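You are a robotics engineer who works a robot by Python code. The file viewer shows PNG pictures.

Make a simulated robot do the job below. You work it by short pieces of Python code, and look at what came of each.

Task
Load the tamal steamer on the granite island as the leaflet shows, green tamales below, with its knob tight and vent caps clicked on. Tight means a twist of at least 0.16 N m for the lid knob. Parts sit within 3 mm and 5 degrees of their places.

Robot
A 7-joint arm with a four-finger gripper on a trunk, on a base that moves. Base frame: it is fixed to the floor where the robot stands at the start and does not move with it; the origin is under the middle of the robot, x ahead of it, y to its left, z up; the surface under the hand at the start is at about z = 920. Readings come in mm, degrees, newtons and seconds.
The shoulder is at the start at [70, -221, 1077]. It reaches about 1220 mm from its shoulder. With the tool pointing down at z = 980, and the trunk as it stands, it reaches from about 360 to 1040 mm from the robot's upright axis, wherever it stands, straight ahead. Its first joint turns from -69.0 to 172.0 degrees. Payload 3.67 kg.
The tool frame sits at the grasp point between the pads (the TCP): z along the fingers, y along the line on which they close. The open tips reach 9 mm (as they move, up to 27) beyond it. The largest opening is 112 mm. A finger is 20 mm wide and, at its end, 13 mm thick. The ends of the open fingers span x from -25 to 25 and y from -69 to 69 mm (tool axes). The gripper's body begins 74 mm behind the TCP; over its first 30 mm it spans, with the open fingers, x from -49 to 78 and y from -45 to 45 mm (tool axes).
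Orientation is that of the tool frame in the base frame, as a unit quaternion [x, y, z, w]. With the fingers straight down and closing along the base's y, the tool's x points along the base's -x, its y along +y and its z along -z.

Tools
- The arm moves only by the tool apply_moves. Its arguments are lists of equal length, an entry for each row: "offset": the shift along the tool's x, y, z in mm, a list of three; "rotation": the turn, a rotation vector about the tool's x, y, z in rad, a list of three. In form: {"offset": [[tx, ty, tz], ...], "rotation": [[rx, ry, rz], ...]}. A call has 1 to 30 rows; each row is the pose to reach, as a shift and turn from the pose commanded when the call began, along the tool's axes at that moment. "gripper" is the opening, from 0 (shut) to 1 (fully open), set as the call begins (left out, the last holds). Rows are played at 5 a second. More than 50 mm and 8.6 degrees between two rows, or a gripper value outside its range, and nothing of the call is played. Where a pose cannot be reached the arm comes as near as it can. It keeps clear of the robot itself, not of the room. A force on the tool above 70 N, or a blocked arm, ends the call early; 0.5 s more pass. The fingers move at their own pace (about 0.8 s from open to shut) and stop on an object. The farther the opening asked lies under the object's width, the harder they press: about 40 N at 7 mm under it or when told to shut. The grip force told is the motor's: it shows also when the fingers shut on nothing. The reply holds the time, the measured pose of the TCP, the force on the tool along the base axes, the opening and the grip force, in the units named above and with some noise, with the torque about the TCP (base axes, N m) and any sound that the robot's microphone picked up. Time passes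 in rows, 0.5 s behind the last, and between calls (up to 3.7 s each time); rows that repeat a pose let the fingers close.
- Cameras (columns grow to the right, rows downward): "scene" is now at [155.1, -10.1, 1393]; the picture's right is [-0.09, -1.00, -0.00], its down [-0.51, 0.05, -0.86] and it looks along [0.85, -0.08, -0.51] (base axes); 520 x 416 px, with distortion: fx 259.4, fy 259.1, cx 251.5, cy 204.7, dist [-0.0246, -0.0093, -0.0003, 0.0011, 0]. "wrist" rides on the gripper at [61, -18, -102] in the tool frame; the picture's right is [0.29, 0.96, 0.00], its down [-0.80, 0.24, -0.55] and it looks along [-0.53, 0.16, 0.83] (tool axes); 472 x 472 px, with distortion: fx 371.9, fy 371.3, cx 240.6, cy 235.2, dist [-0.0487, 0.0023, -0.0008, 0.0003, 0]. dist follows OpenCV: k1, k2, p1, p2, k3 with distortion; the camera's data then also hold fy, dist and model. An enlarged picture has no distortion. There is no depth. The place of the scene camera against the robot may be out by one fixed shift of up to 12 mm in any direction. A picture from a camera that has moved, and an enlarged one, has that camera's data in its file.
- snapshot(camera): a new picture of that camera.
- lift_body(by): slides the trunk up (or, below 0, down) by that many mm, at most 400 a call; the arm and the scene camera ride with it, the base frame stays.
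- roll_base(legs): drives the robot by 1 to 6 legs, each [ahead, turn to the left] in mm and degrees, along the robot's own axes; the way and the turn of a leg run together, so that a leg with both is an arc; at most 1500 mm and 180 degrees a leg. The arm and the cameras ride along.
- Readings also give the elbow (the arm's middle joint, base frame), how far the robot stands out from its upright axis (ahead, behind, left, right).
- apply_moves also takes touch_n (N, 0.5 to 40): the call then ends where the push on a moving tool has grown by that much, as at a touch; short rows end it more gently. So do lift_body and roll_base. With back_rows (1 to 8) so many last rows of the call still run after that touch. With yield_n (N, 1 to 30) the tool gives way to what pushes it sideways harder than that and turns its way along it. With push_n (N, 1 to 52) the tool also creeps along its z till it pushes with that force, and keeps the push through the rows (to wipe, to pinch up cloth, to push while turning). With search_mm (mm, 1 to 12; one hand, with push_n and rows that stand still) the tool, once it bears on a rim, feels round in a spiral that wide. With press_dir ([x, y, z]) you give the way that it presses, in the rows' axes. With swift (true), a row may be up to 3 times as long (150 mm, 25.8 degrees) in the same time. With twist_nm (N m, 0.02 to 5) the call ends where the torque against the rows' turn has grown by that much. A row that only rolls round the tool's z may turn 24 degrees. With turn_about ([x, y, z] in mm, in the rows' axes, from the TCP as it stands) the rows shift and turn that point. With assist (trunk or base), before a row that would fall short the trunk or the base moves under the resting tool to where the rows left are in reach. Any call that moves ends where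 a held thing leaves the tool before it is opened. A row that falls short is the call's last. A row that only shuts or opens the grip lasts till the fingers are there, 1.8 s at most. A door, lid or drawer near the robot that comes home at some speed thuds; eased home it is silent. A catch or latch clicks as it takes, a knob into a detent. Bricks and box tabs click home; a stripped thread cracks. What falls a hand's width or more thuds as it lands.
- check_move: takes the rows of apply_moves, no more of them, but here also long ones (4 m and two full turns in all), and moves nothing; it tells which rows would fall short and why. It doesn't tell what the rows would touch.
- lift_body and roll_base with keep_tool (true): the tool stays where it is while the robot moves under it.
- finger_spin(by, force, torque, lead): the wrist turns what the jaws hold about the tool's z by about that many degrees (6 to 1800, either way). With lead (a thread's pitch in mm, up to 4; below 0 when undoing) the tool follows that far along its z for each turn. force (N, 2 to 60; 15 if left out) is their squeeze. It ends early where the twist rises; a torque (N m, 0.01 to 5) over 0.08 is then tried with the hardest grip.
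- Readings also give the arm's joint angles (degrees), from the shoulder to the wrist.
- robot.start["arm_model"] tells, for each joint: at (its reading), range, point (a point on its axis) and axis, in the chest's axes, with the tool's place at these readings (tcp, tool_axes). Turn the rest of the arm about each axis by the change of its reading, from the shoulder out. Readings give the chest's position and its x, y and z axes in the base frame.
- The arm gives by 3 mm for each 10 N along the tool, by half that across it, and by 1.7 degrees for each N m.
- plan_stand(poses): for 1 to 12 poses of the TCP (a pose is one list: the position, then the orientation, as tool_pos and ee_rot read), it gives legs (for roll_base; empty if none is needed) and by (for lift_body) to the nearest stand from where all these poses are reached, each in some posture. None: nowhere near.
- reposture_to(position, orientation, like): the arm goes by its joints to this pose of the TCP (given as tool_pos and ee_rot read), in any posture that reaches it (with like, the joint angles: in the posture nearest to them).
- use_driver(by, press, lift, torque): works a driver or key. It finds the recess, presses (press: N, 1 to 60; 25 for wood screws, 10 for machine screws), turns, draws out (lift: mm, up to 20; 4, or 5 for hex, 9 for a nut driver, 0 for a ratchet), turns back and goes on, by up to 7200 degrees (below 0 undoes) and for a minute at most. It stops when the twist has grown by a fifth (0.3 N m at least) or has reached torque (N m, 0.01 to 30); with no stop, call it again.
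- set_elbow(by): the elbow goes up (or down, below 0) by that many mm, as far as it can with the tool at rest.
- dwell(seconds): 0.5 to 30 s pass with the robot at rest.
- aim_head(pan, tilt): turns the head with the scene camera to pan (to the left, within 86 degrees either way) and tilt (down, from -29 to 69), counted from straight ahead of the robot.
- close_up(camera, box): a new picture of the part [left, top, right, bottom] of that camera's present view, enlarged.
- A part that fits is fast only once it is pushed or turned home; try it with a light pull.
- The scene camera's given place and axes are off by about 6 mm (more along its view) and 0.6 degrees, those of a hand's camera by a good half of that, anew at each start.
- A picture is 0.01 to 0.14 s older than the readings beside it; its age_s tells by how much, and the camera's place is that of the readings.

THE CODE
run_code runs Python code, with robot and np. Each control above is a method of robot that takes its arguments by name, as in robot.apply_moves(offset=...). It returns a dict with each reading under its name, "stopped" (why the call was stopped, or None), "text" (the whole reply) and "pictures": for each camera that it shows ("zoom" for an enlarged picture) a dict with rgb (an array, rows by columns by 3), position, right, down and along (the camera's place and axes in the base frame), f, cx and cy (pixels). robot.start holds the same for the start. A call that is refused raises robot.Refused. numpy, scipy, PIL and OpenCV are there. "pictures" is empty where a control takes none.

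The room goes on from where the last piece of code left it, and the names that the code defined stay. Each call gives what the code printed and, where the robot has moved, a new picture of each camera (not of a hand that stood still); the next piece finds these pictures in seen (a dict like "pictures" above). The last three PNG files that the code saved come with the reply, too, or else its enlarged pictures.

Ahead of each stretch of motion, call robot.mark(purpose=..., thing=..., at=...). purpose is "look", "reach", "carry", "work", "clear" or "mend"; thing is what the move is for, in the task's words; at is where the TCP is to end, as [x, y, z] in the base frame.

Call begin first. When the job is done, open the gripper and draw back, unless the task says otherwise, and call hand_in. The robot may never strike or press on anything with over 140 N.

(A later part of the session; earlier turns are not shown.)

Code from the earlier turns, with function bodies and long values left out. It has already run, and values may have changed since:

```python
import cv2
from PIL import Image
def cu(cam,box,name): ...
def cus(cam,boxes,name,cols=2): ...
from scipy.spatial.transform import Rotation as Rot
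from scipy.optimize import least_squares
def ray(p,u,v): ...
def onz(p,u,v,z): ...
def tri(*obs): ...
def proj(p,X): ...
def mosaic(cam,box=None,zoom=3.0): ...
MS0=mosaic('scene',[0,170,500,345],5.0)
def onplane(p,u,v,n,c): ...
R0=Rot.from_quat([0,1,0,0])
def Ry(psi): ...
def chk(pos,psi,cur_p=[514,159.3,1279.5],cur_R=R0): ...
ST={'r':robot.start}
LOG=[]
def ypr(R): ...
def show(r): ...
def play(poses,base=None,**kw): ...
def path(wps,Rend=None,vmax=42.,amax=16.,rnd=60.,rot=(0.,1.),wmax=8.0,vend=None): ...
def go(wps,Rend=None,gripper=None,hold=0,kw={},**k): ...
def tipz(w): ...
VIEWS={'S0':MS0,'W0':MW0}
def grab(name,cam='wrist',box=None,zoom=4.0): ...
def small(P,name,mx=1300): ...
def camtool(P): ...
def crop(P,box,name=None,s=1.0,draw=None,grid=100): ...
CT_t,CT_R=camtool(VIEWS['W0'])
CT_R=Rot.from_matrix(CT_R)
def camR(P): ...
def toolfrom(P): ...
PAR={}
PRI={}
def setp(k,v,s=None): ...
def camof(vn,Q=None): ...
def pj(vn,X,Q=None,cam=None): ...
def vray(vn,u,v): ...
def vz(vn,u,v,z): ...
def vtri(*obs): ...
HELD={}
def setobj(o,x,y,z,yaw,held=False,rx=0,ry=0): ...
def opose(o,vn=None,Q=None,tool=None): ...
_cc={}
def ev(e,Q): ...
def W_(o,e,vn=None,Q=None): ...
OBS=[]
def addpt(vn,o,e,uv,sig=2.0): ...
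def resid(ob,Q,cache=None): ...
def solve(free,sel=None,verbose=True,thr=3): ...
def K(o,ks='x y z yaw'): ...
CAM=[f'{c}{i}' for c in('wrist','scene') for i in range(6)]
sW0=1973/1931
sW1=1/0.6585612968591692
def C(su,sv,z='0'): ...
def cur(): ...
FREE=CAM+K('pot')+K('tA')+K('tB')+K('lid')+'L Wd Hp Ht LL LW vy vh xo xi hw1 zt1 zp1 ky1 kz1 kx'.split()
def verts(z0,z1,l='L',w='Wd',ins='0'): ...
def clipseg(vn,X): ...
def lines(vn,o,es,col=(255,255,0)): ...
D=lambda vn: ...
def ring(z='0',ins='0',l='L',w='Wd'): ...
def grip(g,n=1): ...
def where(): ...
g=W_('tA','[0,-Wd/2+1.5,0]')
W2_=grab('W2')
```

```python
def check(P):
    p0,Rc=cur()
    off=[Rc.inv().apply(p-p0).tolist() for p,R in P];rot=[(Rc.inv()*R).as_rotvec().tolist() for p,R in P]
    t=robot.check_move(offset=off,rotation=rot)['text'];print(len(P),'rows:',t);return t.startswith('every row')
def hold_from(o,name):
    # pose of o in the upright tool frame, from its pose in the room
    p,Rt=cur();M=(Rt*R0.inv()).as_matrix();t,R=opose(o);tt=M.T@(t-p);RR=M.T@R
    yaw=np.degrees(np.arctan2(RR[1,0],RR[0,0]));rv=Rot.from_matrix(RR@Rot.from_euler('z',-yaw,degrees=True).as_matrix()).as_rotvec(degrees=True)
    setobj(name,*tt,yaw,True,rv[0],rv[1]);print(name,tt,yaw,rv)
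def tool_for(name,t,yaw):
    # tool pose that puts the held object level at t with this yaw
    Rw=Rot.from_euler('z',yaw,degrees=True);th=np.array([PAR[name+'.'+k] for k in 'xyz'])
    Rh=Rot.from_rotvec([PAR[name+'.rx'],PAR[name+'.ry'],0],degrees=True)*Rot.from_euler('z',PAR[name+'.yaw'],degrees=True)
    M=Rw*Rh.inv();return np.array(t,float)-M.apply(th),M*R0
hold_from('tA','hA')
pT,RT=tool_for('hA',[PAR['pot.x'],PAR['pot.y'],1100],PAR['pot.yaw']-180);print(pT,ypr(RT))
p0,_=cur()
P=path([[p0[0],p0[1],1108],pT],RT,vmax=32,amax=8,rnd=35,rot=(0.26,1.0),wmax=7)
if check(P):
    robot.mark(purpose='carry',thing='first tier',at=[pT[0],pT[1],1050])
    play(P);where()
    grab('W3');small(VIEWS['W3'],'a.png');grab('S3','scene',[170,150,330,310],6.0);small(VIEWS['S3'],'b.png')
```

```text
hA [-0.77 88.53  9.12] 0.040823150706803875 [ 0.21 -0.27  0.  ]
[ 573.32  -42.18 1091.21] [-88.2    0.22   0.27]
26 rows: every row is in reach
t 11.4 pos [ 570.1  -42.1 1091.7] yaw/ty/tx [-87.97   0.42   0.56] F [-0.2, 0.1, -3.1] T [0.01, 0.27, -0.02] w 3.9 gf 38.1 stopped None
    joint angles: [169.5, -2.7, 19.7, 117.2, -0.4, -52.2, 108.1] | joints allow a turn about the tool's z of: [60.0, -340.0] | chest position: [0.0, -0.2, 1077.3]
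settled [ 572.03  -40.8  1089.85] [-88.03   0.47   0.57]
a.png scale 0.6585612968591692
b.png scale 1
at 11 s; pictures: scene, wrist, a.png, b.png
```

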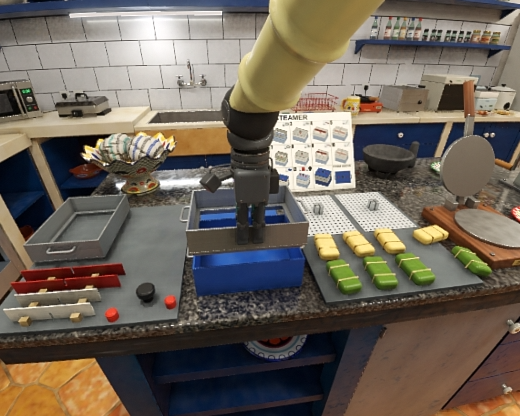

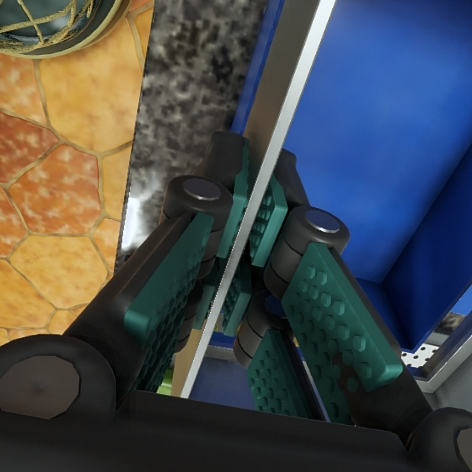

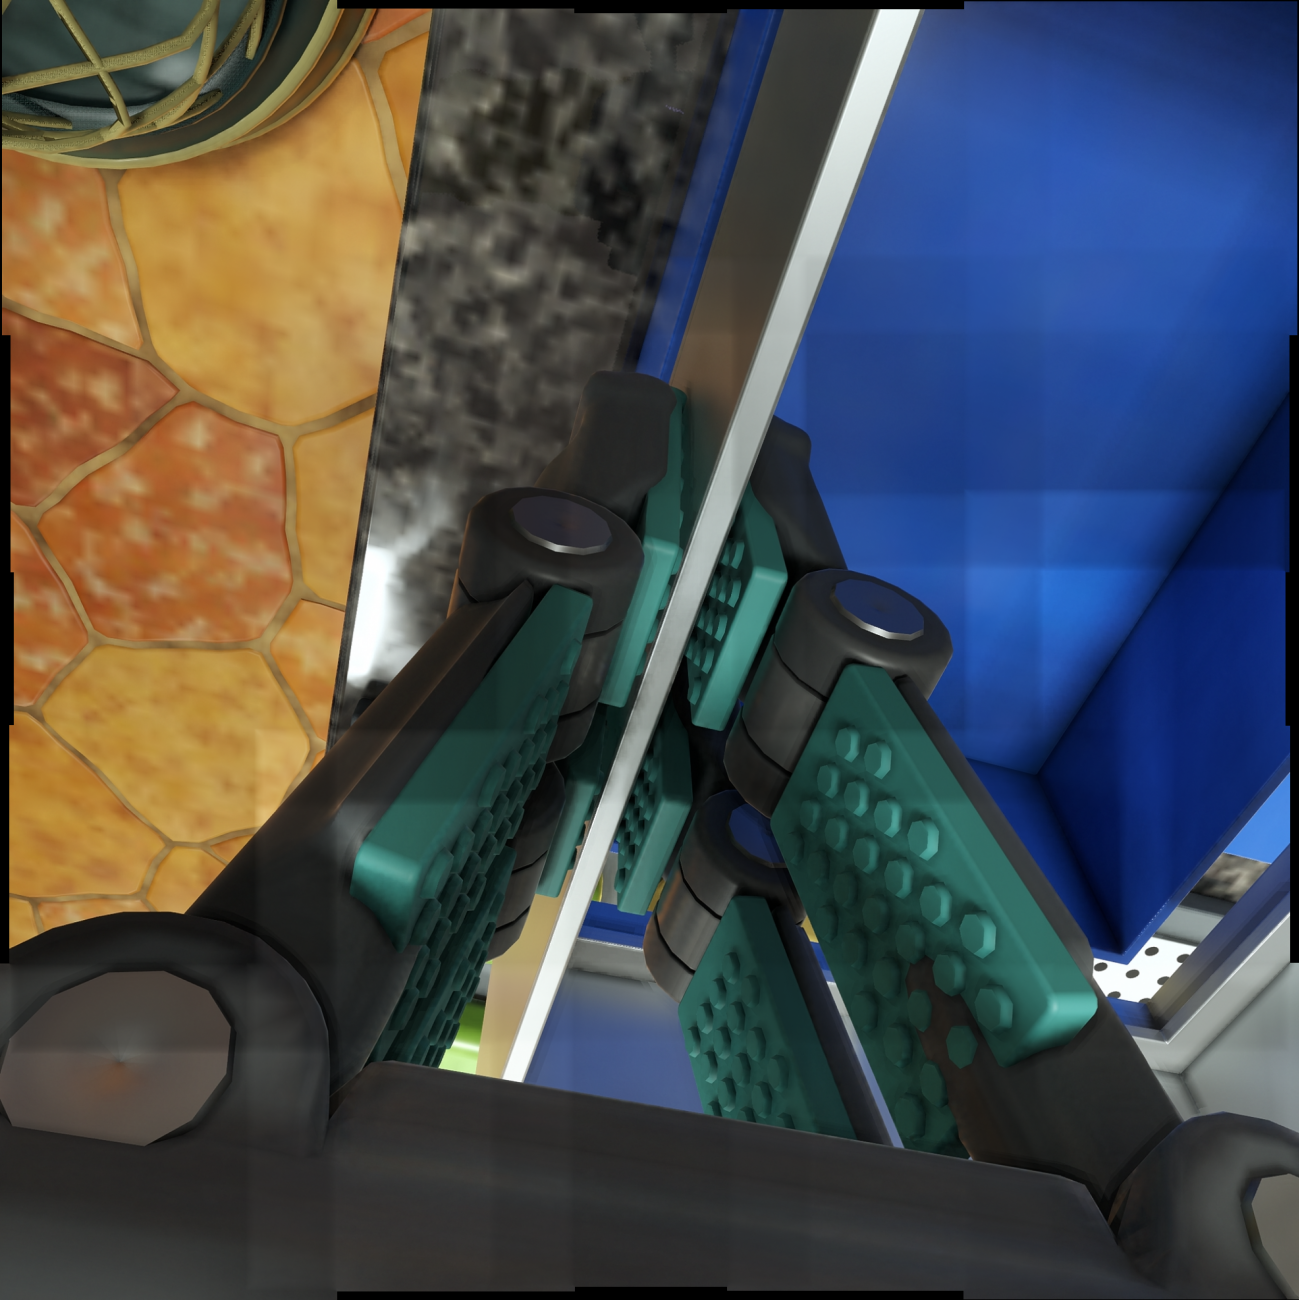

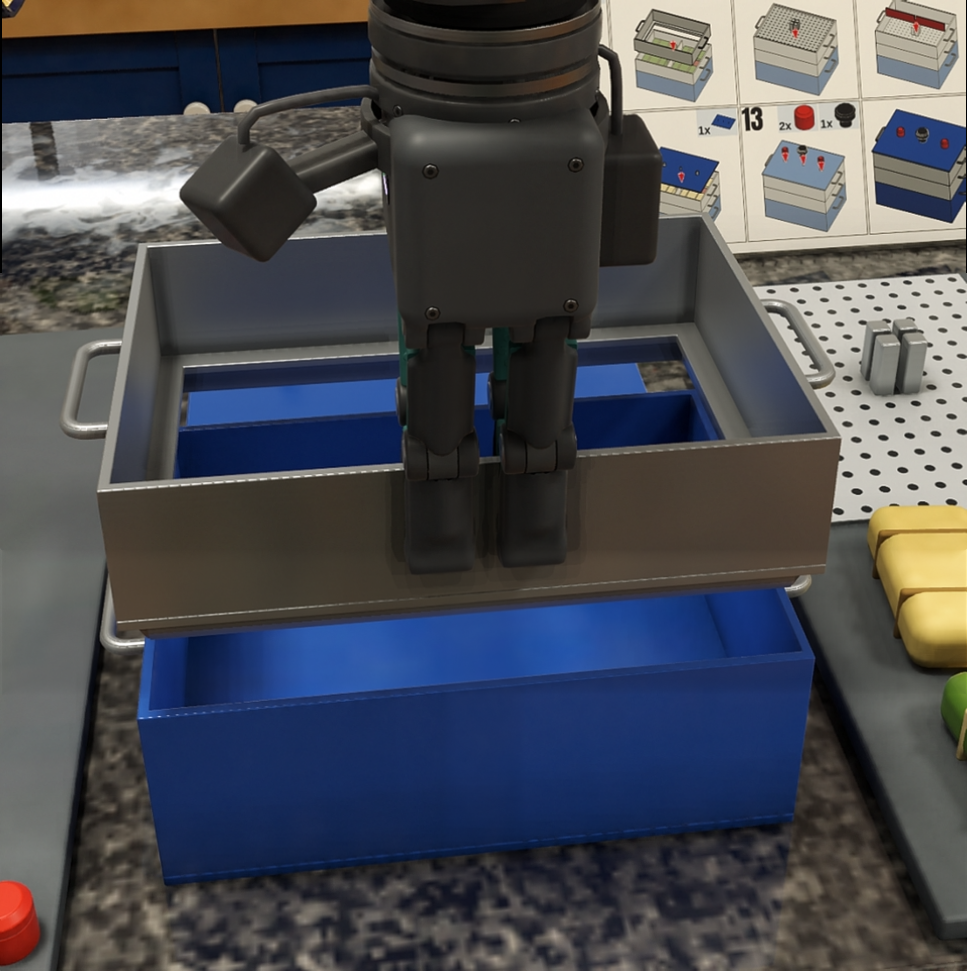

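```python
def findedge(vn,o,e,win=5,tr=(0.03,0.97),pol=0,minlen=50,thr=2.0,npts=8,mask=None):
    P=VIEWS[vn]
    if 'fl' not in P:P['fl']=cv2.GaussianBlur(P['rgb'].astype(np.float32),(0,0),0.8)
    im=P['fl'];H,Wi=im.shape[:2];X=W_(o,e,vn);X=np.array([X[0]+(X[1]-X[0])*t for t in tr]);X=clipseg(vn,X)
    if X is None:return None
    q=pj(vn,X);Ln=np.linalg.norm(q[1]-q[0]);d=(q[1]-q[0])/Ln;n=np.array([-d[1],d[0]])
    s=np.arange(0,Ln,4.);c=q[0]+s[:,None]*d;ok=(c[:,0]>25)&(c[:,0]<Wi-25)&(c[:,1]>25)&(c[:,1]<H-25)
    if mask is not None:ok[ok]&=~mask[c[ok,1].astype(int),c[ok,0].astype(int)]
    s,c=s[ok],c[ok]
    if len(s)*4<minlen:return None
    k=np.arange(-win-1.5,win+1.51,0.5);prof=0
    for a in(-2,-1,0,1,2):
        pts=(c[:,None,:]+k[None,:,None]*n+a*d).astype(np.float32);prof=prof+cv2.remap(im,pts[...,0],pts[...,1],cv2.INTER_LINEAR)/5
    gr=(prof[:,2:]-prof[:,:-2]);kk=k[1:-1];g=np.sqrt((gr**2).mean(2))
    if pol:g=g*(np.sign(gr.sum(2))==pol)
    cand=[]
    for i in range(len(s)):
        for j in range(1,len(kk)-1):
            if g[i,j]>thr and g[i,j]>=g[i,j-1] and g[i,j]>g[i,j+1]:
                den=g[i,j-1]-2*g[i,j]+g[i,j+1];cand.append((s[i],kk[j]+0.25*(g[i,j-1]-g[i,j+1])/den,g[i,j]))
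    if len(cand)*4<minlen:return None
    cand=np.array(cand);tt=(cand[:,0]-s[0])/max(s[-1]-s[0],1);best=(-1,0,0);wg=np.sqrt(np.minimum(cand[:,2],30))
    for a in np.arange(-win,win+.1,0.5):
        for b in np.arange(-win,win+.1,0.5):
            sc=(wg*np.maximum(0,1-((cand[:,1]-a-(b-a)*tt)/0.9)**2)).sum()*(1-0.25*(a*a+b*b)/(2*win*win))
            if sc>best[0]:best=(sc,a,b)
    m=np.abs(cand[:,1]-best[1]-(best[2]-best[1])*tt)<0.9
    if m.sum()*4<minlen:return None
    co=np.polyfit(cand[m,0],cand[m,1],1);m=np.abs(cand[:,1]-np.polyval(co,cand[:,0]))<0.7
    if m.sum()*4<minlen:return None
    cs=cand[m];gs=np.array_split(cs,min(npts,max(2,len(cs)//8)))
    return np.array([q[0]+gg[:,0].mean()*d+gg[:,1].mean()*n for gg in gs])
def addedges(vn,o,es,sig=1.0,**k):
    for e in es:
        OBS[:]=[b for b in OBS if not(b['vn']==vn and b['o']==o and b['e']==e and b.get('tr')==k.get('tr'))]
        uv=findedge(vn,o,e,**k)
        if uv is not None:OBS.append(dict(vn=vn,o=o,kind='e',e=e,uv=uv,sig=sig,tr=k.get('tr')))
def drawobs(vn,col=(255,0,255),o=None):
    out=[]
    for b in OBS:
        if b['vn']==vn and (o is None or b['o'] in o):
            for u in np.atleast_2d(b['uv']):out.append((u,col))
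    return out
def viewnoise(vn,st=0.15,sr=0.02):
    for i in range(6):setp(f'{vn}.d{i}',0,st if i<3 else sr)
    return [f'{vn}.d{i}' for i in range(6)]
# seeds; held tier: u=-y(world), v=+x(world)
for uv,e in [((97,491),C(-1,-1)),((840,436),C(1,-1)),((709,214),C(1,1)),((139,243),C(-1,1)),((117,631),C(-1,-1,'-Ht')),((824,573),C(1,-1,'-Ht'))]:addpt('S3','hA',e,uv)
for uv,e in [((137,718),C(1,1)),((814,658),C(-1,1)),((165,885),C(1,1,'-Hp')),((793,817),C(-1,1,'-Hp'))]:addpt('S3','pot',e,uv)
addpt('W3','pot',C(-1,-1),np.array((1128,964))*sW1,3)
addpt('W3','hA','[L/2-tw,Wd/2-tw,zl]',np.array((1183,1073))*sW1,3)
addpt('W1','tA','[L/2-tw,Wd/2-tw,zl]',np.array((1163,843))*sW1,3)
addpt('S3','hA','[L/2-tw,Wd/2-tw,zl]',(694,323),2);addpt('S3','hA','[-L/2+tw,Wd/2-tw,zl]',(162,356),2)
addpt('W3','hA','[L/2-tw-led,Wd/2-tw-led,zl]',np.array((1166,1043))*sW1,3)
addpt('W1','tA','[L/2-tw-led,Wd/2-tw-led,zl]',np.array((1150,809))*sW1,3);addpt('W1','tA','[L/2-tw-led,-(Wd/2-tw-led),zl]',np.array((615,682))*sW1,3)
addpt('W1','lid','[vy,0,vh]',np.array((172,463))*sW1,2);addpt('W2','lid','[vy,0,vh]',np.array((42,727))*sW1,2)
def addline(vn,o,e,uvs,sig=2.):OBS.append(dict(vn=vn,o=o,kind='e',e=e,uv=np.array(uvs,float),sig=sig,tr='m'))
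addline('W3','hA',ring()[1],np.array([(877,10),(502,1078)])*sW1);addline('W3','hA',ring('0','tw')[1],np.array([(920,10),(523,1080)])*sW1)
for b in OBS:
    if b['o']=='hand' and b['vn']=='W1' and 'zt1' in b['e']:b['e']=b['e'].replace('hw1','hw1t')
setp('hw1t',16.8,0.5);PRI.pop('hw1')
FREE=CAM+K('pot')+K('tA')+K('tB')+K('lid')+K('hA','x y z yaw rx ry')+'L Wd Hp Ht LL LW vy vh xo xi hw1 hw1t zt1 zp1 ky1 kz1 kx tw led zl'.split()
solve(FREE,thr=5)
for vn in('S0','S1','S3','W0','W3'):
    addedges(vn,'pot',ring()+ring('0','tw'),win=4,minlen=80)
for vn in('S0','W0','W1'):
    addedges(vn,'tA',ring()+ring('0','tw'),win=4,minlen=80)
    addedges(vn,'tB',ring()+ring('0','tw'),win=4,minlen=80)
for vn in('S3','W3'):addedges(vn,'hA',ring()+ring('0','tw'),win=4,minlen=80)
addedges('W3','pot',ring('-Hp')[3:],win=8,minlen=80)
D=lambda vn:lines(vn,'pot',ring()+ring('0','tw')+ring('-Hp'))+lines(vn,'hA',ring()+ring('0','tw')+ring('zl','tw+led')+ring('-Ht'),(0,255,0))+drawobs(vn)
crop(VIEWS['W3'],[0,0,1974,1974],'a.png',0.65,D('W3'));crop(VIEWS['S3'],[0,150,1200,950],'b.png',1.4,D('S3'))
```

```text
wrist0=1.87±0.15  wrist1=-5.36±0.47  wrist2=0.93±1.08  wrist3=0.06±0.05  wrist4=-0.02±0.05  wrist5=-0.02±0.08  scene0=-1.02±1.53  scene1=0.14±1.66  scene2=10.86±1.17  scene3=0.40±0.12  scene4=-0.37±0.12  scene5=0.15±0.08  pot.x=662.45±0.70  pot.y=-38.42±0.50  pot.z=1000.76±1.36  pot.yaw=91.80±0.12  tA.x=816.84±0.56  tA.y=220.94±0.39  tA.z=996.24±1.20  tA.yaw=2.05±0.11  tB.x=810.95±1.18  tB.y=415.70±1.01  tB.z=995.34±1.67  tB.yaw=1.95±0.15  lid.x=902.45±0.81  lid.y=-30.17±0.55  lid.z=932.23±1.56  lid.yaw=91.94±0.25  hA.x=-0.51±0.59  hA.y=89.10±0.39  hA.z=6.17±1.20  hA.yaw=0.10±0.10  hA.rx=-1.36±0.24  hA.ry=-0.10±0.17  L=239.74±0.50  Wd=180.04±0.53  Hp=83.07±0.75  Ht=55.35±0.49  LL=245.75±1.31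  LW=185.87±1.03  vy=69.91±0.50  vh=13.15±0.81  xo=24.54±0.22  xi=5.35±0.22  hw1=18.92±0.19  hw1t=17.27±0.24  zt1=-25.89±0.67  zp1=17.55±0.87  ky1=30.15±0.32  kz1=22.01±1.20  kx=25.87±0.56  tw=3.30±0.13  led=10.42±0.36  zl=-51.50±0.52
n 86 rms 1.91
   big W1 hand p [-xo,hw1t,zt1] [-5.69  0.5 ]
   big W1 hand p [xo,hw1t,zt1] [ 1.6  -5.35]
   big W1 hand p [-xo,hw1,zp1] [ 0.99 -6.6 ]
a.png origin 0 0 scale 0.65 (1283, 1282, 3)
b.png origin 0 150 scale 1.4 (1120, 1354, 3)
at 11 s; pictures: a.png, b.png
```

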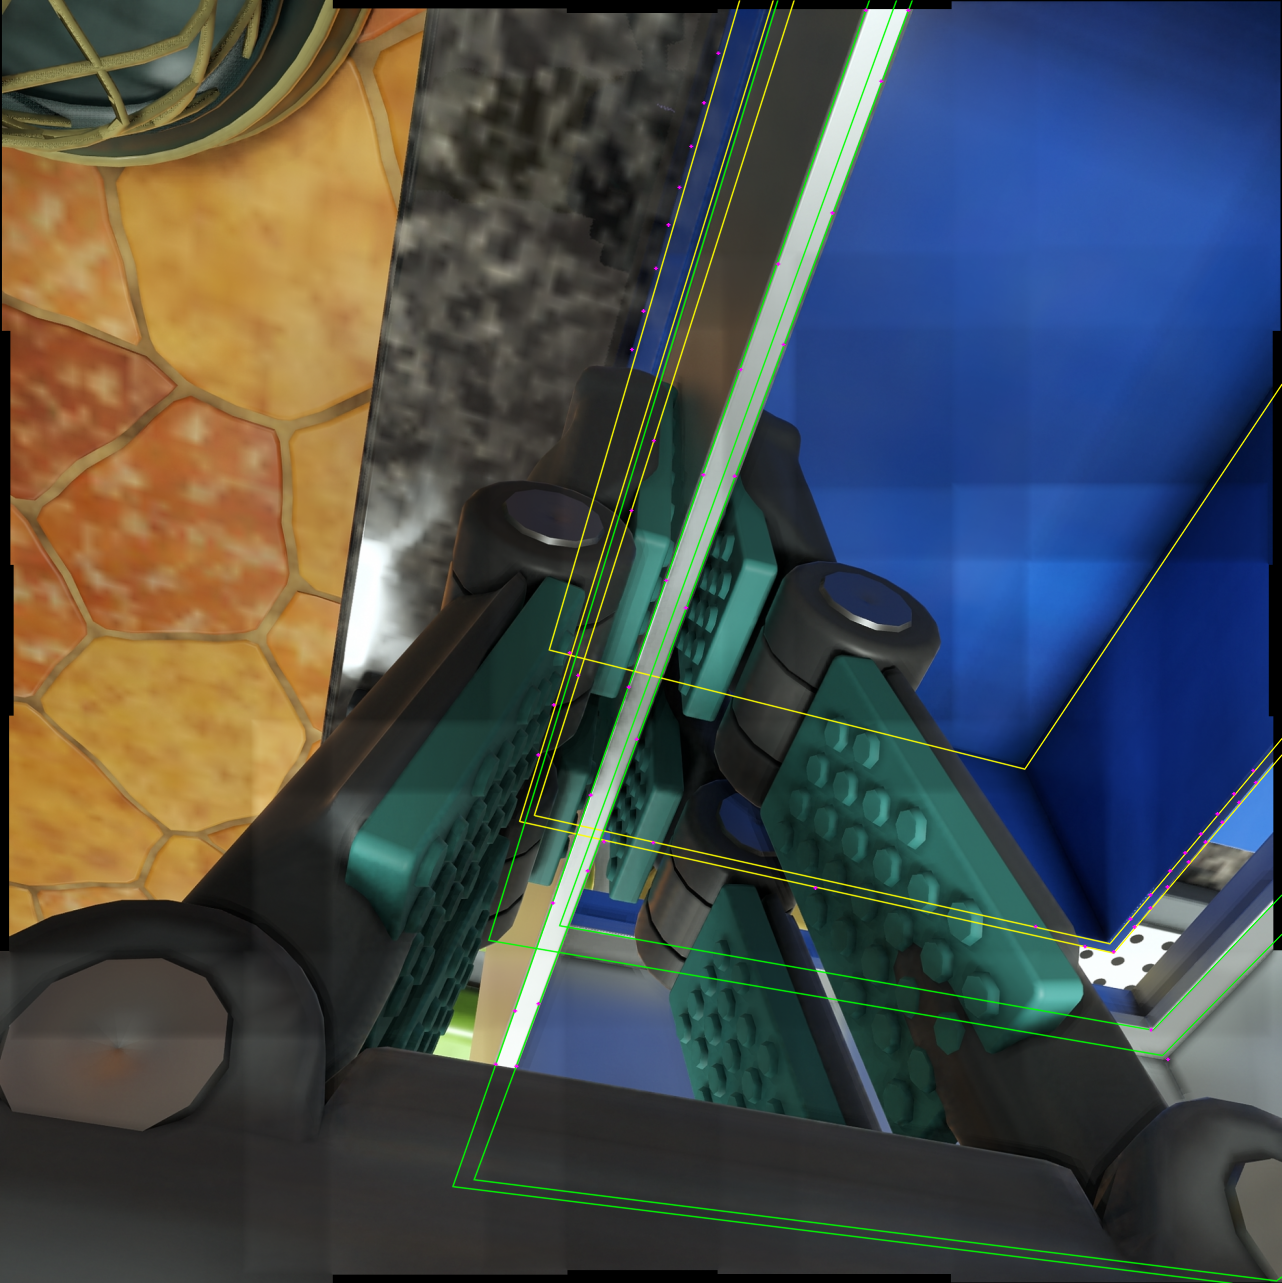

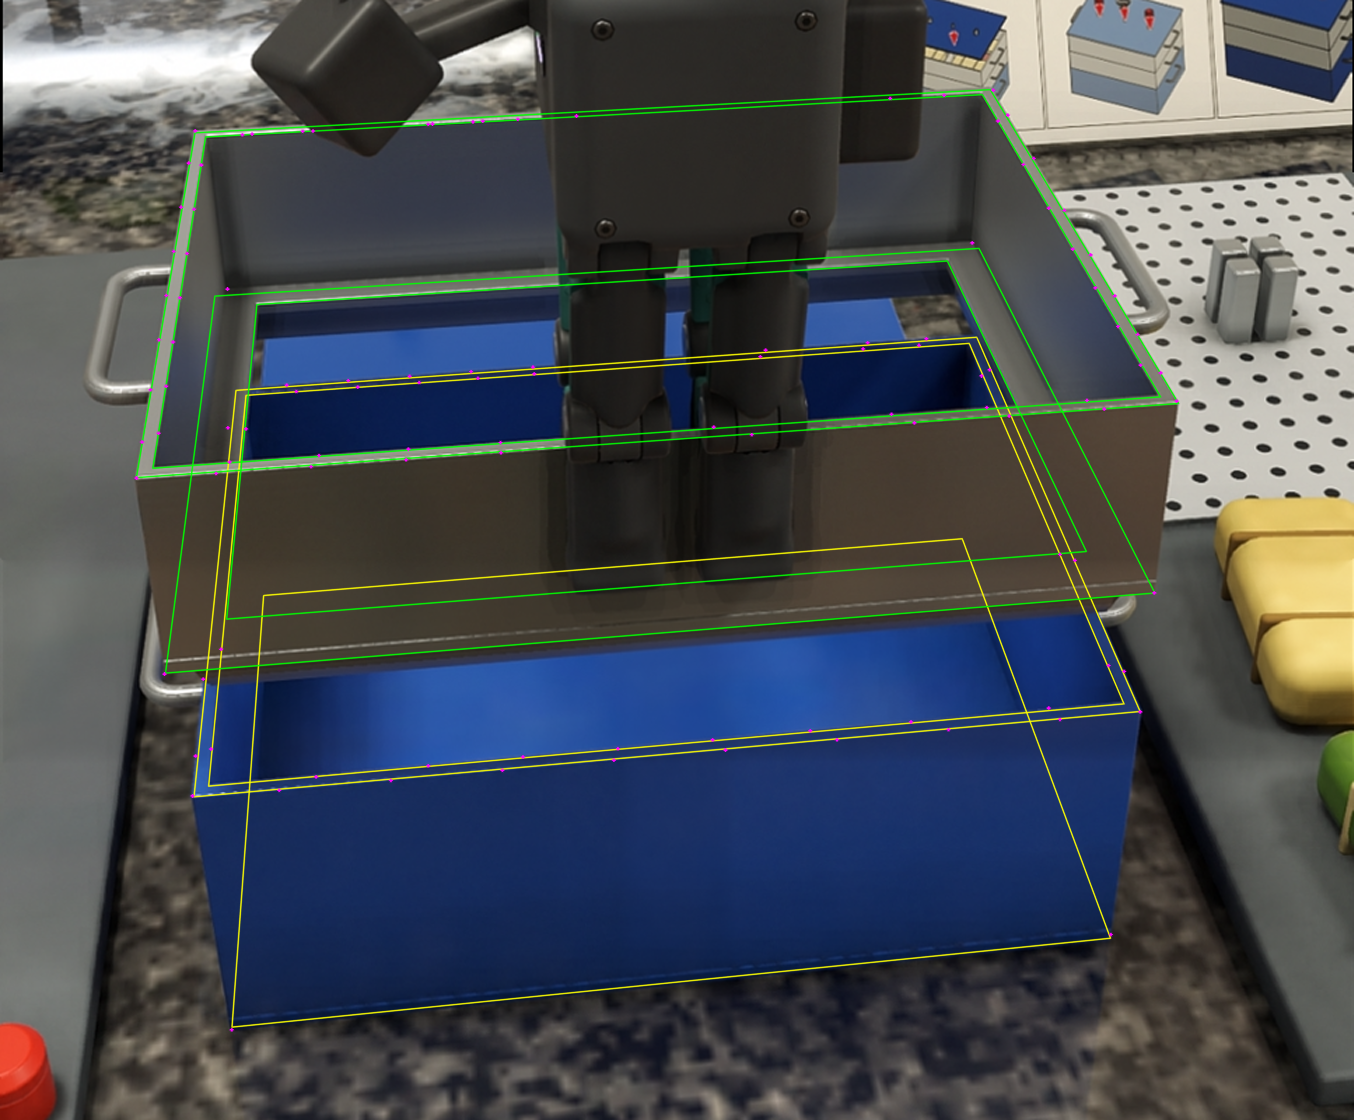

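```python
def drop(f):OBS[:]=[b for b in OBS if not f(b)]
drop(lambda b:b['o']=='pot' and b['kind']=='e')
drop(lambda b:b['o']=='hA' and b['kind']=='e' and b['vn']=='W3' and b['tr']!='m')
setp('twp',3.6);PAR['L']=240;PAR['Wd']=180
def redo():
    for vn in('S0','S1'):addedges(vn,'pot',ring()+ring('0','twp')+ring('-Hp')[3:]+verts('0','-Hp')[::3],win=3,minlen=80)
    addedges('W0','pot',[ring()[i] for i in(0,1,3)]+[ring('0','twp')[i] for i in(0,1,3)],win=4,minlen=150)
    addedges('S3','pot',[ring()[3],ring('0','twp')[3]]+verts('0','-Hp')[::3],win=3,minlen=80)
    addedges('W3','pot',[ring()[1],ring('0','twp')[1]],win=5,minlen=80);addedges('W3','pot',ring('-Hp')[3:],win=8,minlen=80)
    for vn in('S0','W0','W1'):addedges(vn,'tA',ring()+ring('0','tw'),win=3,minlen=120)
    for vn in('S0','W0'):addedges(vn,'tB',ring()+ring('0','tw'),win=3,minlen=120)
    addedges('S3','hA',ring()+ring('0','tw')+ring('zl','tw+led')[2:]+verts('0','-Ht')[1:3],win=3,minlen=80)
    addedges('W3','hA',ring('zl','tw+led')[3:],win=6,minlen=80)
VN=sum([viewnoise(v) for v in('S0','S1','S3','W0','W1','W2','W3')],[])
FREE=CAM+K('pot')+K('tA')+K('tB')+K('lid')+K('hA','x y z yaw rx ry')+'L Wd Hp Ht LL LW vy vh xo xi hw1 hw1t zt1 zp1 ky1 kz1 kx tw twp led zl'.split()
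redo();solve(FREE+VN,verbose=False);redo();solve(FREE+VN,thr=4)
t,R=opose('hA','W3');print('tier in room',t,Rot.from_matrix(R).as_euler('zyx',degrees=True))
ims=[crop(VIEWS['S3'],b,None,4) for b in([95,590,215,730],[730,540,850,680])]
Image.fromarray(np.hstack(ims)).save('a.png')
crop(MS0,[540,380,1040,500],'b.png',2.5)
```

```text
wrist0=2.06±0.18  wrist1=-5.33±0.49  wrist2=0.70±0.87  wrist3=0.01±0.04  wrist4=0.03±0.03  wrist5=0.09±0.04  scene0=-2.44±0.61  scene1=-0.50±0.85  scene2=10.02±0.67  scene3=0.39±0.03  scene4=-0.26±0.05  scene5=0.13±0.04  pot.x=661.90±0.27  pot.y=-37.97±0.21  pot.z=1001.78±0.98  pot.yaw=91.86±0.05  tA.x=816.72±0.38  tA.y=221.05±0.20  tA.z=996.54±1.01  tA.yaw=1.93±0.05  tB.x=810.48±0.48  tB.y=415.42±0.40  tB.z=996.70±1.05  tB.yaw=1.94±0.06  lid.x=902.05±0.73  lid.y=-30.14±0.49  lid.z=932.80±1.31  lid.yaw=91.97±0.22  hA.x=-0.92±0.24  hA.y=89.31±0.29  hA.z=6.62±0.96  hA.yaw=-0.04±0.07  hA.rx=-1.41±0.07  hA.ry=-0.29±0.07  L=240.38±0.25  Wd=180.12±0.20  Hp=83.93±0.21  Ht=55.20±0.40  LL=246.46±1.22  LW=185.47±1.01  vy=70.20±0.45  vh=12.96±0.75  xo=24.61±0.20  xi=5.35±0.22  hw1=18.97±0.16  hw1t=17.31±0.23  zt1=-25.92±0.67  zp1=17.50±0.86  ky1=30.05±0.30  kz1=22.50±1.10  kx=26.19±0.46  tw=3.63±0.04  twp=3.71±0.05  led=10.60±0.22  zl=-51.22±0.26  S0.d0=-0.03±0.13  S0.d1=-0.01±0.13  S0.d2=-0.04±0.14  S0.d3=-0.00±0.02  S0.d4=-0.00±0.02  S0.d5=-0.00±0.02  S1.d0=0.02±0.13  S1.d1=0.03±0.13  S1.d2=0.02±0.14  S1.d3=0.00±0.02  S1.d4=0.00±0.02  S1.d5=0.00±0.02  S3.d0=0.01±0.14  S3.d1=-0.03±0.13  S3.d2=0.03±0.14  S3.d3=0.00±0.02  S3.d4=0.00±0.02  S3.d5=-0.00±0.02  W0.d0=0.07±0.14  W0.d1=-0.08±0.14  W0.d2=0.03±0.15  W0.d3=-0.00±0.02  W0.d4=0.00±0.02  W0.d5=-0.00±0.02  W1.d0=-0.20±0.13  W1.d1=-0.14±0.13  W1.d2=0.04±0.14  W1.d3=0.01±0.02  W1.d4=-0.02±0.02  W1.d5=-0.00±0.02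  W2.d0=0.09±0.14  W2.d1=0.04±0.14  W2.d2=0.05±0.15  W2.d3=-0.00±0.02  W2.d4=0.01±0.02  W2.d5=-0.00±0.02  W3.d0=0.05±0.15  W3.d1=0.16±0.14  W3.d2=-0.13±0.14  W3.d3=-0.01±0.02  W3.d4=0.01±0.02  W3.d5=0.01±0.02
n 169 rms 1.74
   big W0 tA p [-1*L/2,1*Wd/2,-Ht] [-1.22 -5.12]
   big W1 hand p [-xo,hw1t,zt1] [-6.7   0.25]
   big W1 hand p [xo,hw1t,zt1] [ 1.06 -4.97]
   big W1 hand p [-xo,hw1,zp1] [ 0.22 -7.34]
   big S3 pot p [-1*L/2,1*Wd/2,-Hp] [-0.14  4.08]
   big W3 hA p [L/2-tw,Wd/2-tw,zl] [-6.36  0.7 ]
   big W1 tA p [L/2-tw,Wd/2-tw,zl] [-4.21  0.45]
   big W3 hA e [[1*(L/2-(tw)),-1*(Wd/2-(tw)),0],[-1*(L/2-(tw)),-1*(Wd/2-(tw)),0]] [-4.19 -0.73]
tier in room [ 661.31  -36.87 1095.78] [-88.06   1.86   0.23]
b.png origin 540 380 scale 2.5 (300, 1250, 3)
at 11 s; pictures: a.png, b.png
```

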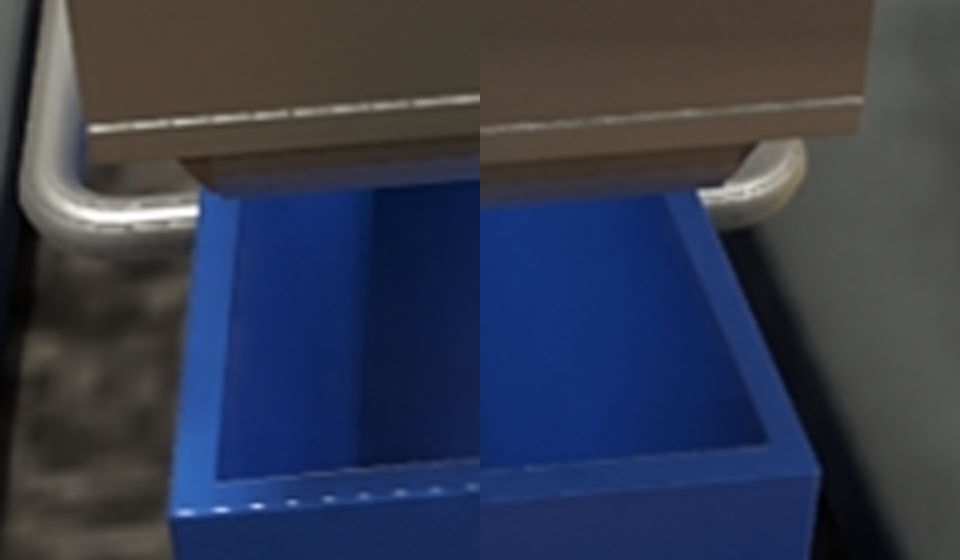

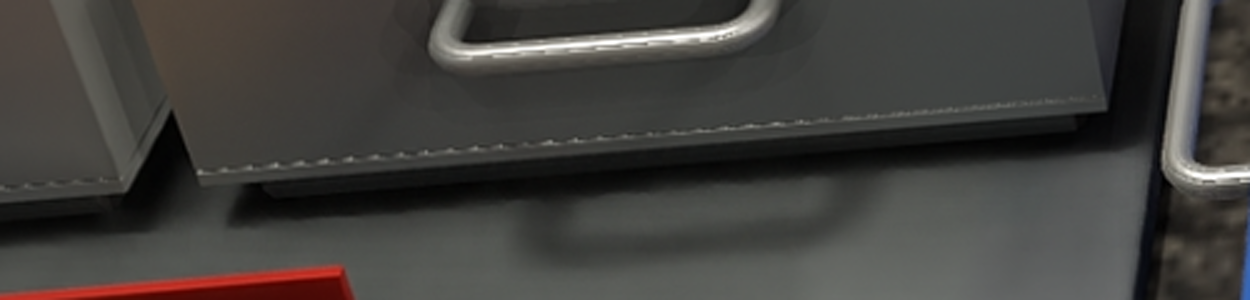

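```python
def potc(z):return [PAR['pot.x'],PAR['pot.y'],z]
ztop=PAR['pot.z']+PAR['Ht']
p1,R1=tool_for('hA',potc(ztop+18),PAR['pot.yaw']-180);p2,_=tool_for('hA',potc(ztop-2.5),PAR['pot.yaw']-180);print(p1,p2,ypr(R1))
P=path([p1],R1,vmax=5,amax=4)+[(p1+(p2-p1)*t,R1) for t in np.linspace(0,1,8)[1:]]
robot.mark(purpose='carry',thing='first tier',at=p2.tolist())
play(P,touch_n=5);where()
grab('S4','scene',[170,170,330,310],6.0);grab('W4');small(VIEWS['S4'],'a.png');small(VIEWS['W4'],'b.png',900)
t,R=opose('hA','S4');print('tier in room',t,Rot.from_matrix(R).as_euler('zyx',degrees=True),ztop)
```

```text
[ 572.86  -41.8  1066.16] [ 572.86  -41.8  1045.66] [-88.1   -1.39   0.34]
t 14.6 pos [ 573.6  -43.8 1051.9] yaw/ty/tx [-88.05  -1.61   0.35] F [-0.3, 0.3, -2.7] T [0.0, 0.26, -0.03] w 3.9 gf 38.0 stopped stopped in row 13: the force on the tool changed by as much as was asked; the commanded pose now lies on the row's line, as far along as the tool got
    joint angles: [167.5, -3.9, 19.3, 120.2, -1.1, -45.1, 108.4] | joints allow a turn about the tool's z of: [70.0, -340.0] | chest position: [0.4, -0.3, 1076.8] | stopped in row 13: the force on the tool changed by as much as was asked; the commanded pose now lies on the row's line, as far along as the tool got
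settled [ 573.2   -42.75 1051.06] [-87.92  -1.48   0.19]
a.png scale 1
b.png scale 0.45592705167173253
tier in room [ 662.22  -38.62 1060.01] [-87.96  -0.09  -0.15] 1056.97911206523
at 15 s; pictures: scene, wrist, a.png, b.png
```

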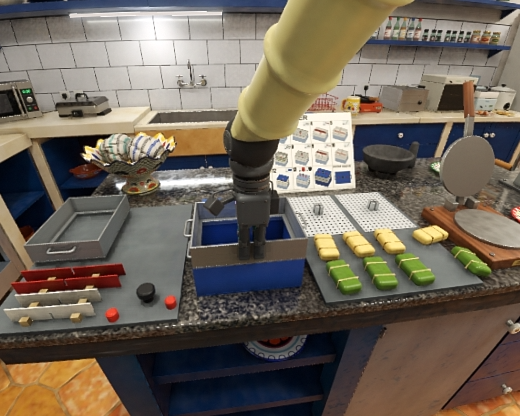

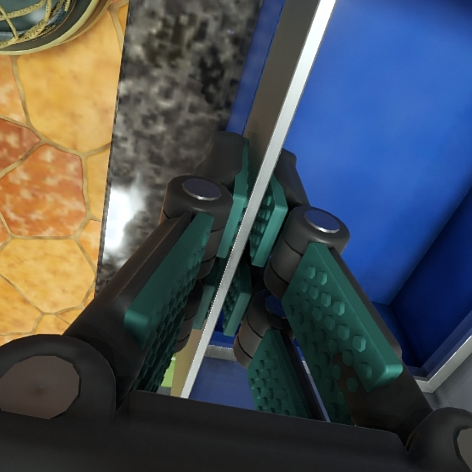

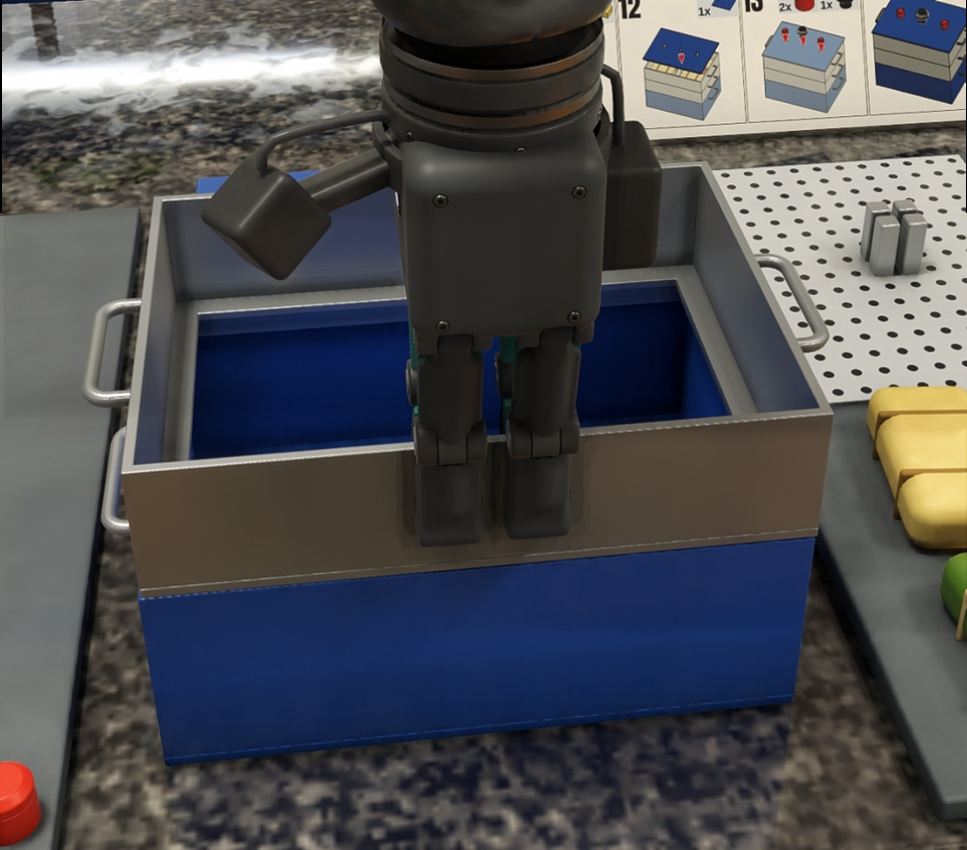

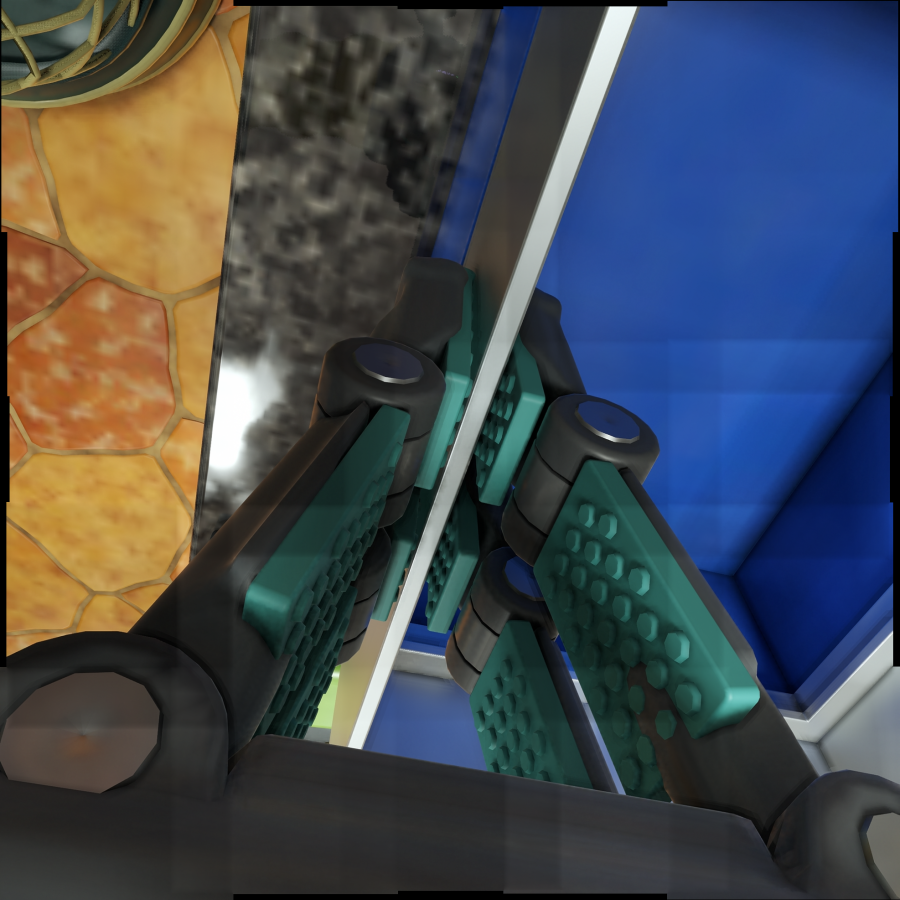

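```python
ims=[crop(VIEWS['S4'],b,None,5) for b in([110,550,230,650],[730,490,850,590])]
Image.fromarray(np.hstack(ims)).save('a.png')
D=lambda vn:lines(vn,'pot',ring())+lines(vn,'hA',ring()+ring('-Ht'),(0,255,0))
ims=[crop(VIEWS['S4'],b,None,5,D('S4')) for b in([110,550,230,650],[730,490,850,590])]
Image.fromarray(np.hstack(ims)).save('b.png')
print(len(P),[round(p[2],1) for p,_ in P])
```

```text
13 [np.float64(1087.9), np.float64(1082.9), np.float64(1078.0), np.float64(1073.1), np.float64(1068.1), np.float64(1066.2), np.float64(1063.2), np.float64(1060.3), np.float64(1057.4), np.float64(1054.5), np.float64(1051.5), np.float64(1048.6), np.float64(1045.7)]
at 15 s; pictures: a.png, b.png
```

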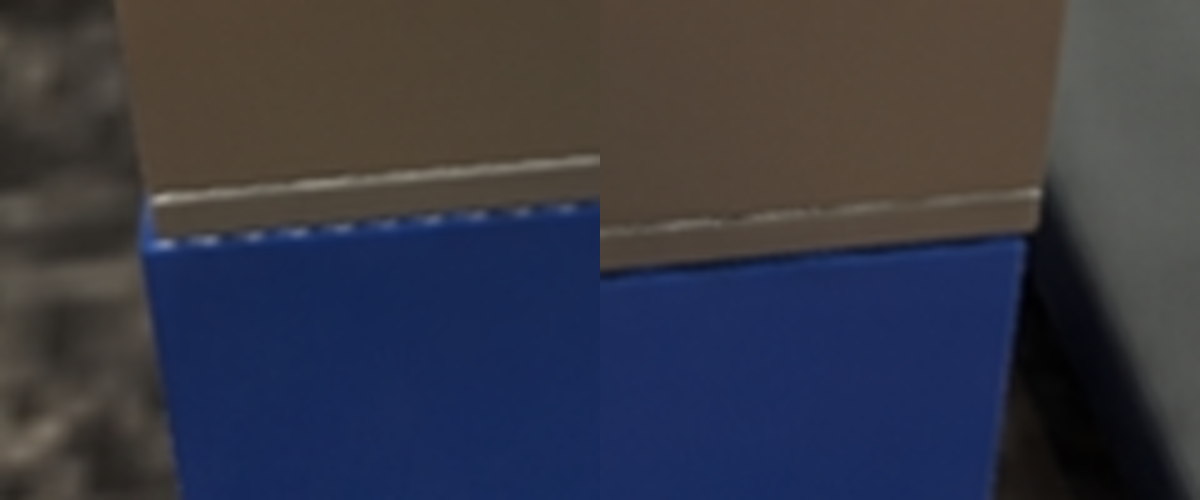

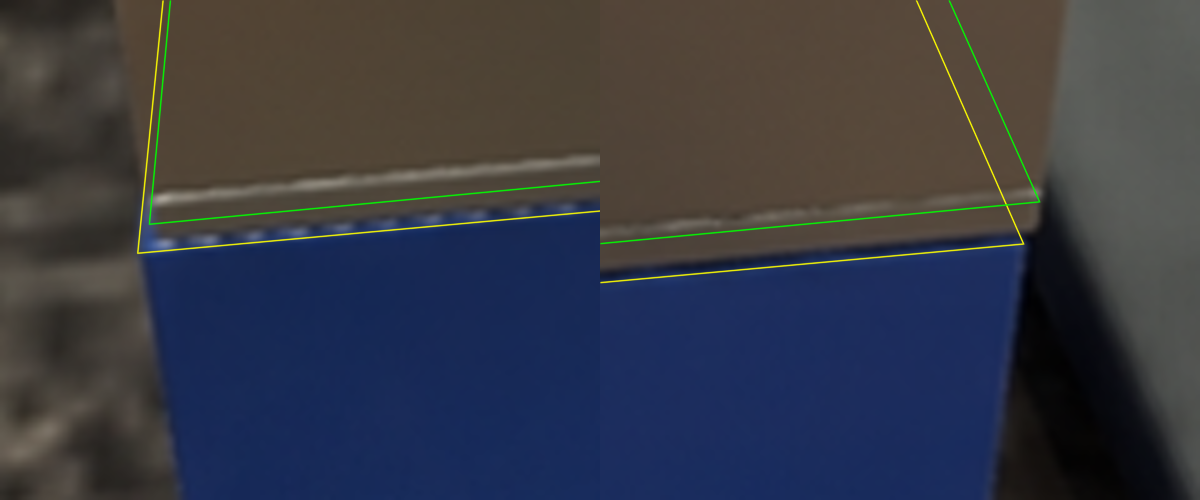

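```python
def solve(free,sel=None,verbose=True,thr=3):
    objs={k.split('.')[0] for k in free if '.' in k}
    obs=[o for o in OBS if sel is None or sel(o)];x0=np.array([PAR[k] for k in free])
    def f(x):
        Q=dict(PAR);Q.update(zip(free,x+x0));c={}
        r=[resid(o,Q,c)/o['sig'] for o in obs];r=np.concatenate(r)
        r=np.sign(r)*np.sqrt(2*1.5**2*(np.sqrt(1+(r/1.5)**2)-1))
        return np.r_[r,[(Q[k]-PRI[k][0])/PRI[k][1] for k in free if k in PRI],x*1e-3]
    def jac(x):
        f0=f(x);return np.stack([(f(x+1e-4*e)-f0)/1e-4 for e in np.eye(len(x))],1)
    s=least_squares(f,np.zeros(len(free)),jac=jac,method='lm',xtol=1e-5,ftol=1e-6,max_nfev=60)
    PAR.update(zip(free,map(float,s.x+x0)));sd=np.sqrt(np.diag(np.linalg.pinv(s.jac.T@s.jac)))
    if verbose:
        print('  '.join(f'{k}={PAR[k]:.2f}±{e:.2f}' for k,e in zip(free,sd) if '.d' not in k))
        rs=[(np.abs(resid(o,PAR)).max(),o) for o in obs];print('n',len(obs),'rms',np.sqrt(np.mean([a*a for a,_ in rs])).round(2))
        for a,o in rs:
            if a>thr:print('   big',o['vn'],o['o'],o['kind'],o['e'],resid(o,PAR))
setp('PL',230,1);setp('PW',170,1);setobj('p1',830,-260,932,2);setobj('p2',830,-450,932,2)
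def PC(a,b):return f'[{a}*PL/2,{b}*PW/2,0]'
for uv,e in [((212,156),PC(1,1)),((437,142),PC(1,-1)),((303,351),PC(-1,1))]:addpt('S0','p1',e,(uv[0]+1283,uv[1]))
for uv,e in [((463,140),PC(1,1)),((683,127),PC(1,-1)),((619,326),PC(-1,1)),((886,305),PC(-1,-1))]:addpt('S0','p2',e,(uv[0]+1283,uv[1]))
F=K('p1')+K('p2')+['PL','PW'];sel=lambda b:b['o'] in('p1','p2')
solve(F,sel)
for o in('p1','p2'):addedges('S0',o,ring('0','0','PL','PW'),win=4,minlen=80)
solve(F,sel)
q=pj('S0',W_('p1','[0,0,12]'))[0];crop(MS0,[q[0]-60,q[1]-60,q[0]+60,q[1]+60],'a.png',7)
for nm,uv in dict(tray_nl=(1283+419,682),tray_nl_low=(1283+424,698),tray_nr=(1283+1242,590),trayL=(962,765)).items():print(nm,vz('S0',*uv,929))
```

```text
p1.x=857.35±6.77  p1.y=-286.90±2.49  p1.z=933.15±4.51  p1.yaw=1.64±0.35  p2.x=862.82±4.77  p2.y=-476.84±3.38  p2.z=932.87±3.29  p2.yaw=1.47±0.34  PL=230.16±0.95  PW=169.78±0.91
n 7 rms 0.99
p1.x=857.61±2.85  p1.y=-286.52±1.15  p1.z=933.06±1.87  p1.yaw=1.76±0.16  p2.x=863.44±2.81  p2.y=-476.33±1.91  p2.z=933.09±1.85  p2.yaw=1.73±0.17  PL=230.47±0.83  PW=169.36±0.66
n 15 rms 1.13
   big S0 p2 p [1*PL/2,-1*PW/2,0] [-3.71 -0.72]
a.png origin 1603 157 scale 7 (840, 840, 3)
tray_nl [ 516.27 -196.53  929.  ]
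tray_nl_low [ 508.26 -195.91  929.  ]
tray_nr [ 529.52 -586.19  929.  ]
trayL [505.7 110.1 929. ]
at 15 s; pictures: a.png
```

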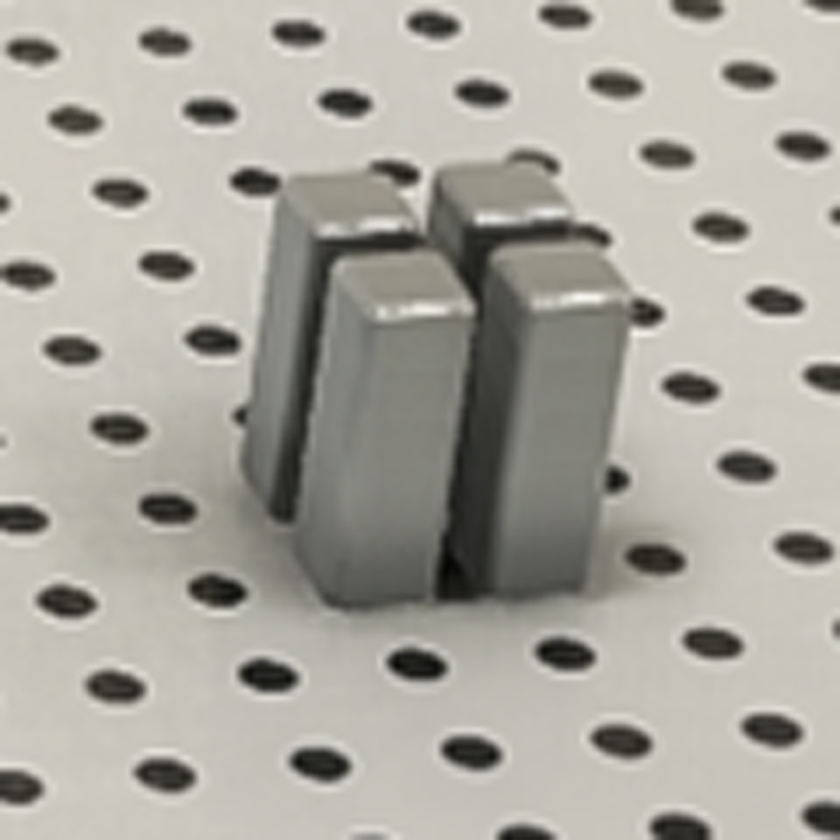

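```python
for nm,uv,z in [('bl',(330,607),933),('br',(585,595),933),('bfl',(243,465),933)]:print(nm,vz('S0',1603+uv[0]/7-.43,157+uv[1]/7-.43,z))
b=vz('S0',1603+585/7-.43,157+595/7-.43,933);o,d=vray('S0',1603+630/7-.43,157+300/7-.43);print('top',o+d*(b[0]-o[0])/d[0])
p0,Rc=cur()
play([(p0+[0,0.9,-1.3],Rc)]*2);p0,Rc=where()
hv=W_('p1','[0,0,0]');hv[2]=1012
robot.mark(purpose='clear',thing='first tier',at=[p0[0],p0[1],1110])
grip(0.45)
robot.mark(purpose='reach',thing='first perforated plate',at=[hv[0],hv[1],966])
P=path([[p0[0],p0[1],1125],[hv[0]-10,hv[1]+10,1115],hv],Ry(PAR['p1.yaw']-90),vmax=45,amax=14,rnd=[35,80])
if check(P):
    play(P);where();grab('W5');small(VIEWS['W5'],'a.png')
    grab('S5','scene',[170,170,330,310],6.0);small(VIEWS['S5'],'b.png')
```

```text
bl [ 846.49 -275.48  933.  ]
br [ 846.17 -299.49  933.  ]
bfl [ 871.42 -274.77  933.  ]
top [ 846.17 -299.29  964.77]
t 15.2 pos [ 573.6  -41.6 1053. ] yaw/ty/tx [-88.05  -1.61   0.35] F [-1.5, -0.7, 1.4] T [0.53, 0.31, 0.13] w 3.9 gf 38.1 stopped None
    joint angles: [167.5, -4.0, 19.5, 120.1, -1.0, -45.1, 108.5] | joints allow a turn about the tool's z of: [70.0, -340.0] | chest position: [0.3, -0.2, 1077.0]
settled [ 573.17  -40.32 1051.16] [-87.88  -1.55   0.31]
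t 16.6 pos [ 573.1  -41.6 1053. ] yaw/ty/tx [-88.05  -1.54   0.27] F [-0.4, 0.0, 0.3] T [-0.03, 0.0, 0.05] w 50.0 gf 0.0 stopped None
    mean force: [-0.01, -0.03, -0.32] | joint angles: [167.5, -4.1, 19.4, 120.1, -0.9, -45.2, 108.4] | joints allow a turn about the tool's z of: [70.0, -340.0] | chest position: [0.1, -0.3, 1076.9]
15 rows: every row is in reach
t 20.1 pos [ 857.8 -292.  1010. ] yaw/ty/tx [-88.38  -0.33  -0.32] F [-0.7, 0.3, 0.0] T [0.01, -0.02, -0.01] w 50.0 gf 0.1 stopped None
    joint angles: [140.1, 12.0, 7.1, 81.8, -16.4, -59.4, 94.6] | joints allow a turn about the tool's z of: [110.0, -290.0] | chest position: [0.4, -0.5, 1076.7]
settled [ 855.98 -290.45 1011.25] [-88.35  -0.29  -0.33]
a.png scale 0.6585612968591692
b.png scale 1
at 20 s; pictures: scene, wrist, a.png, b.png
```

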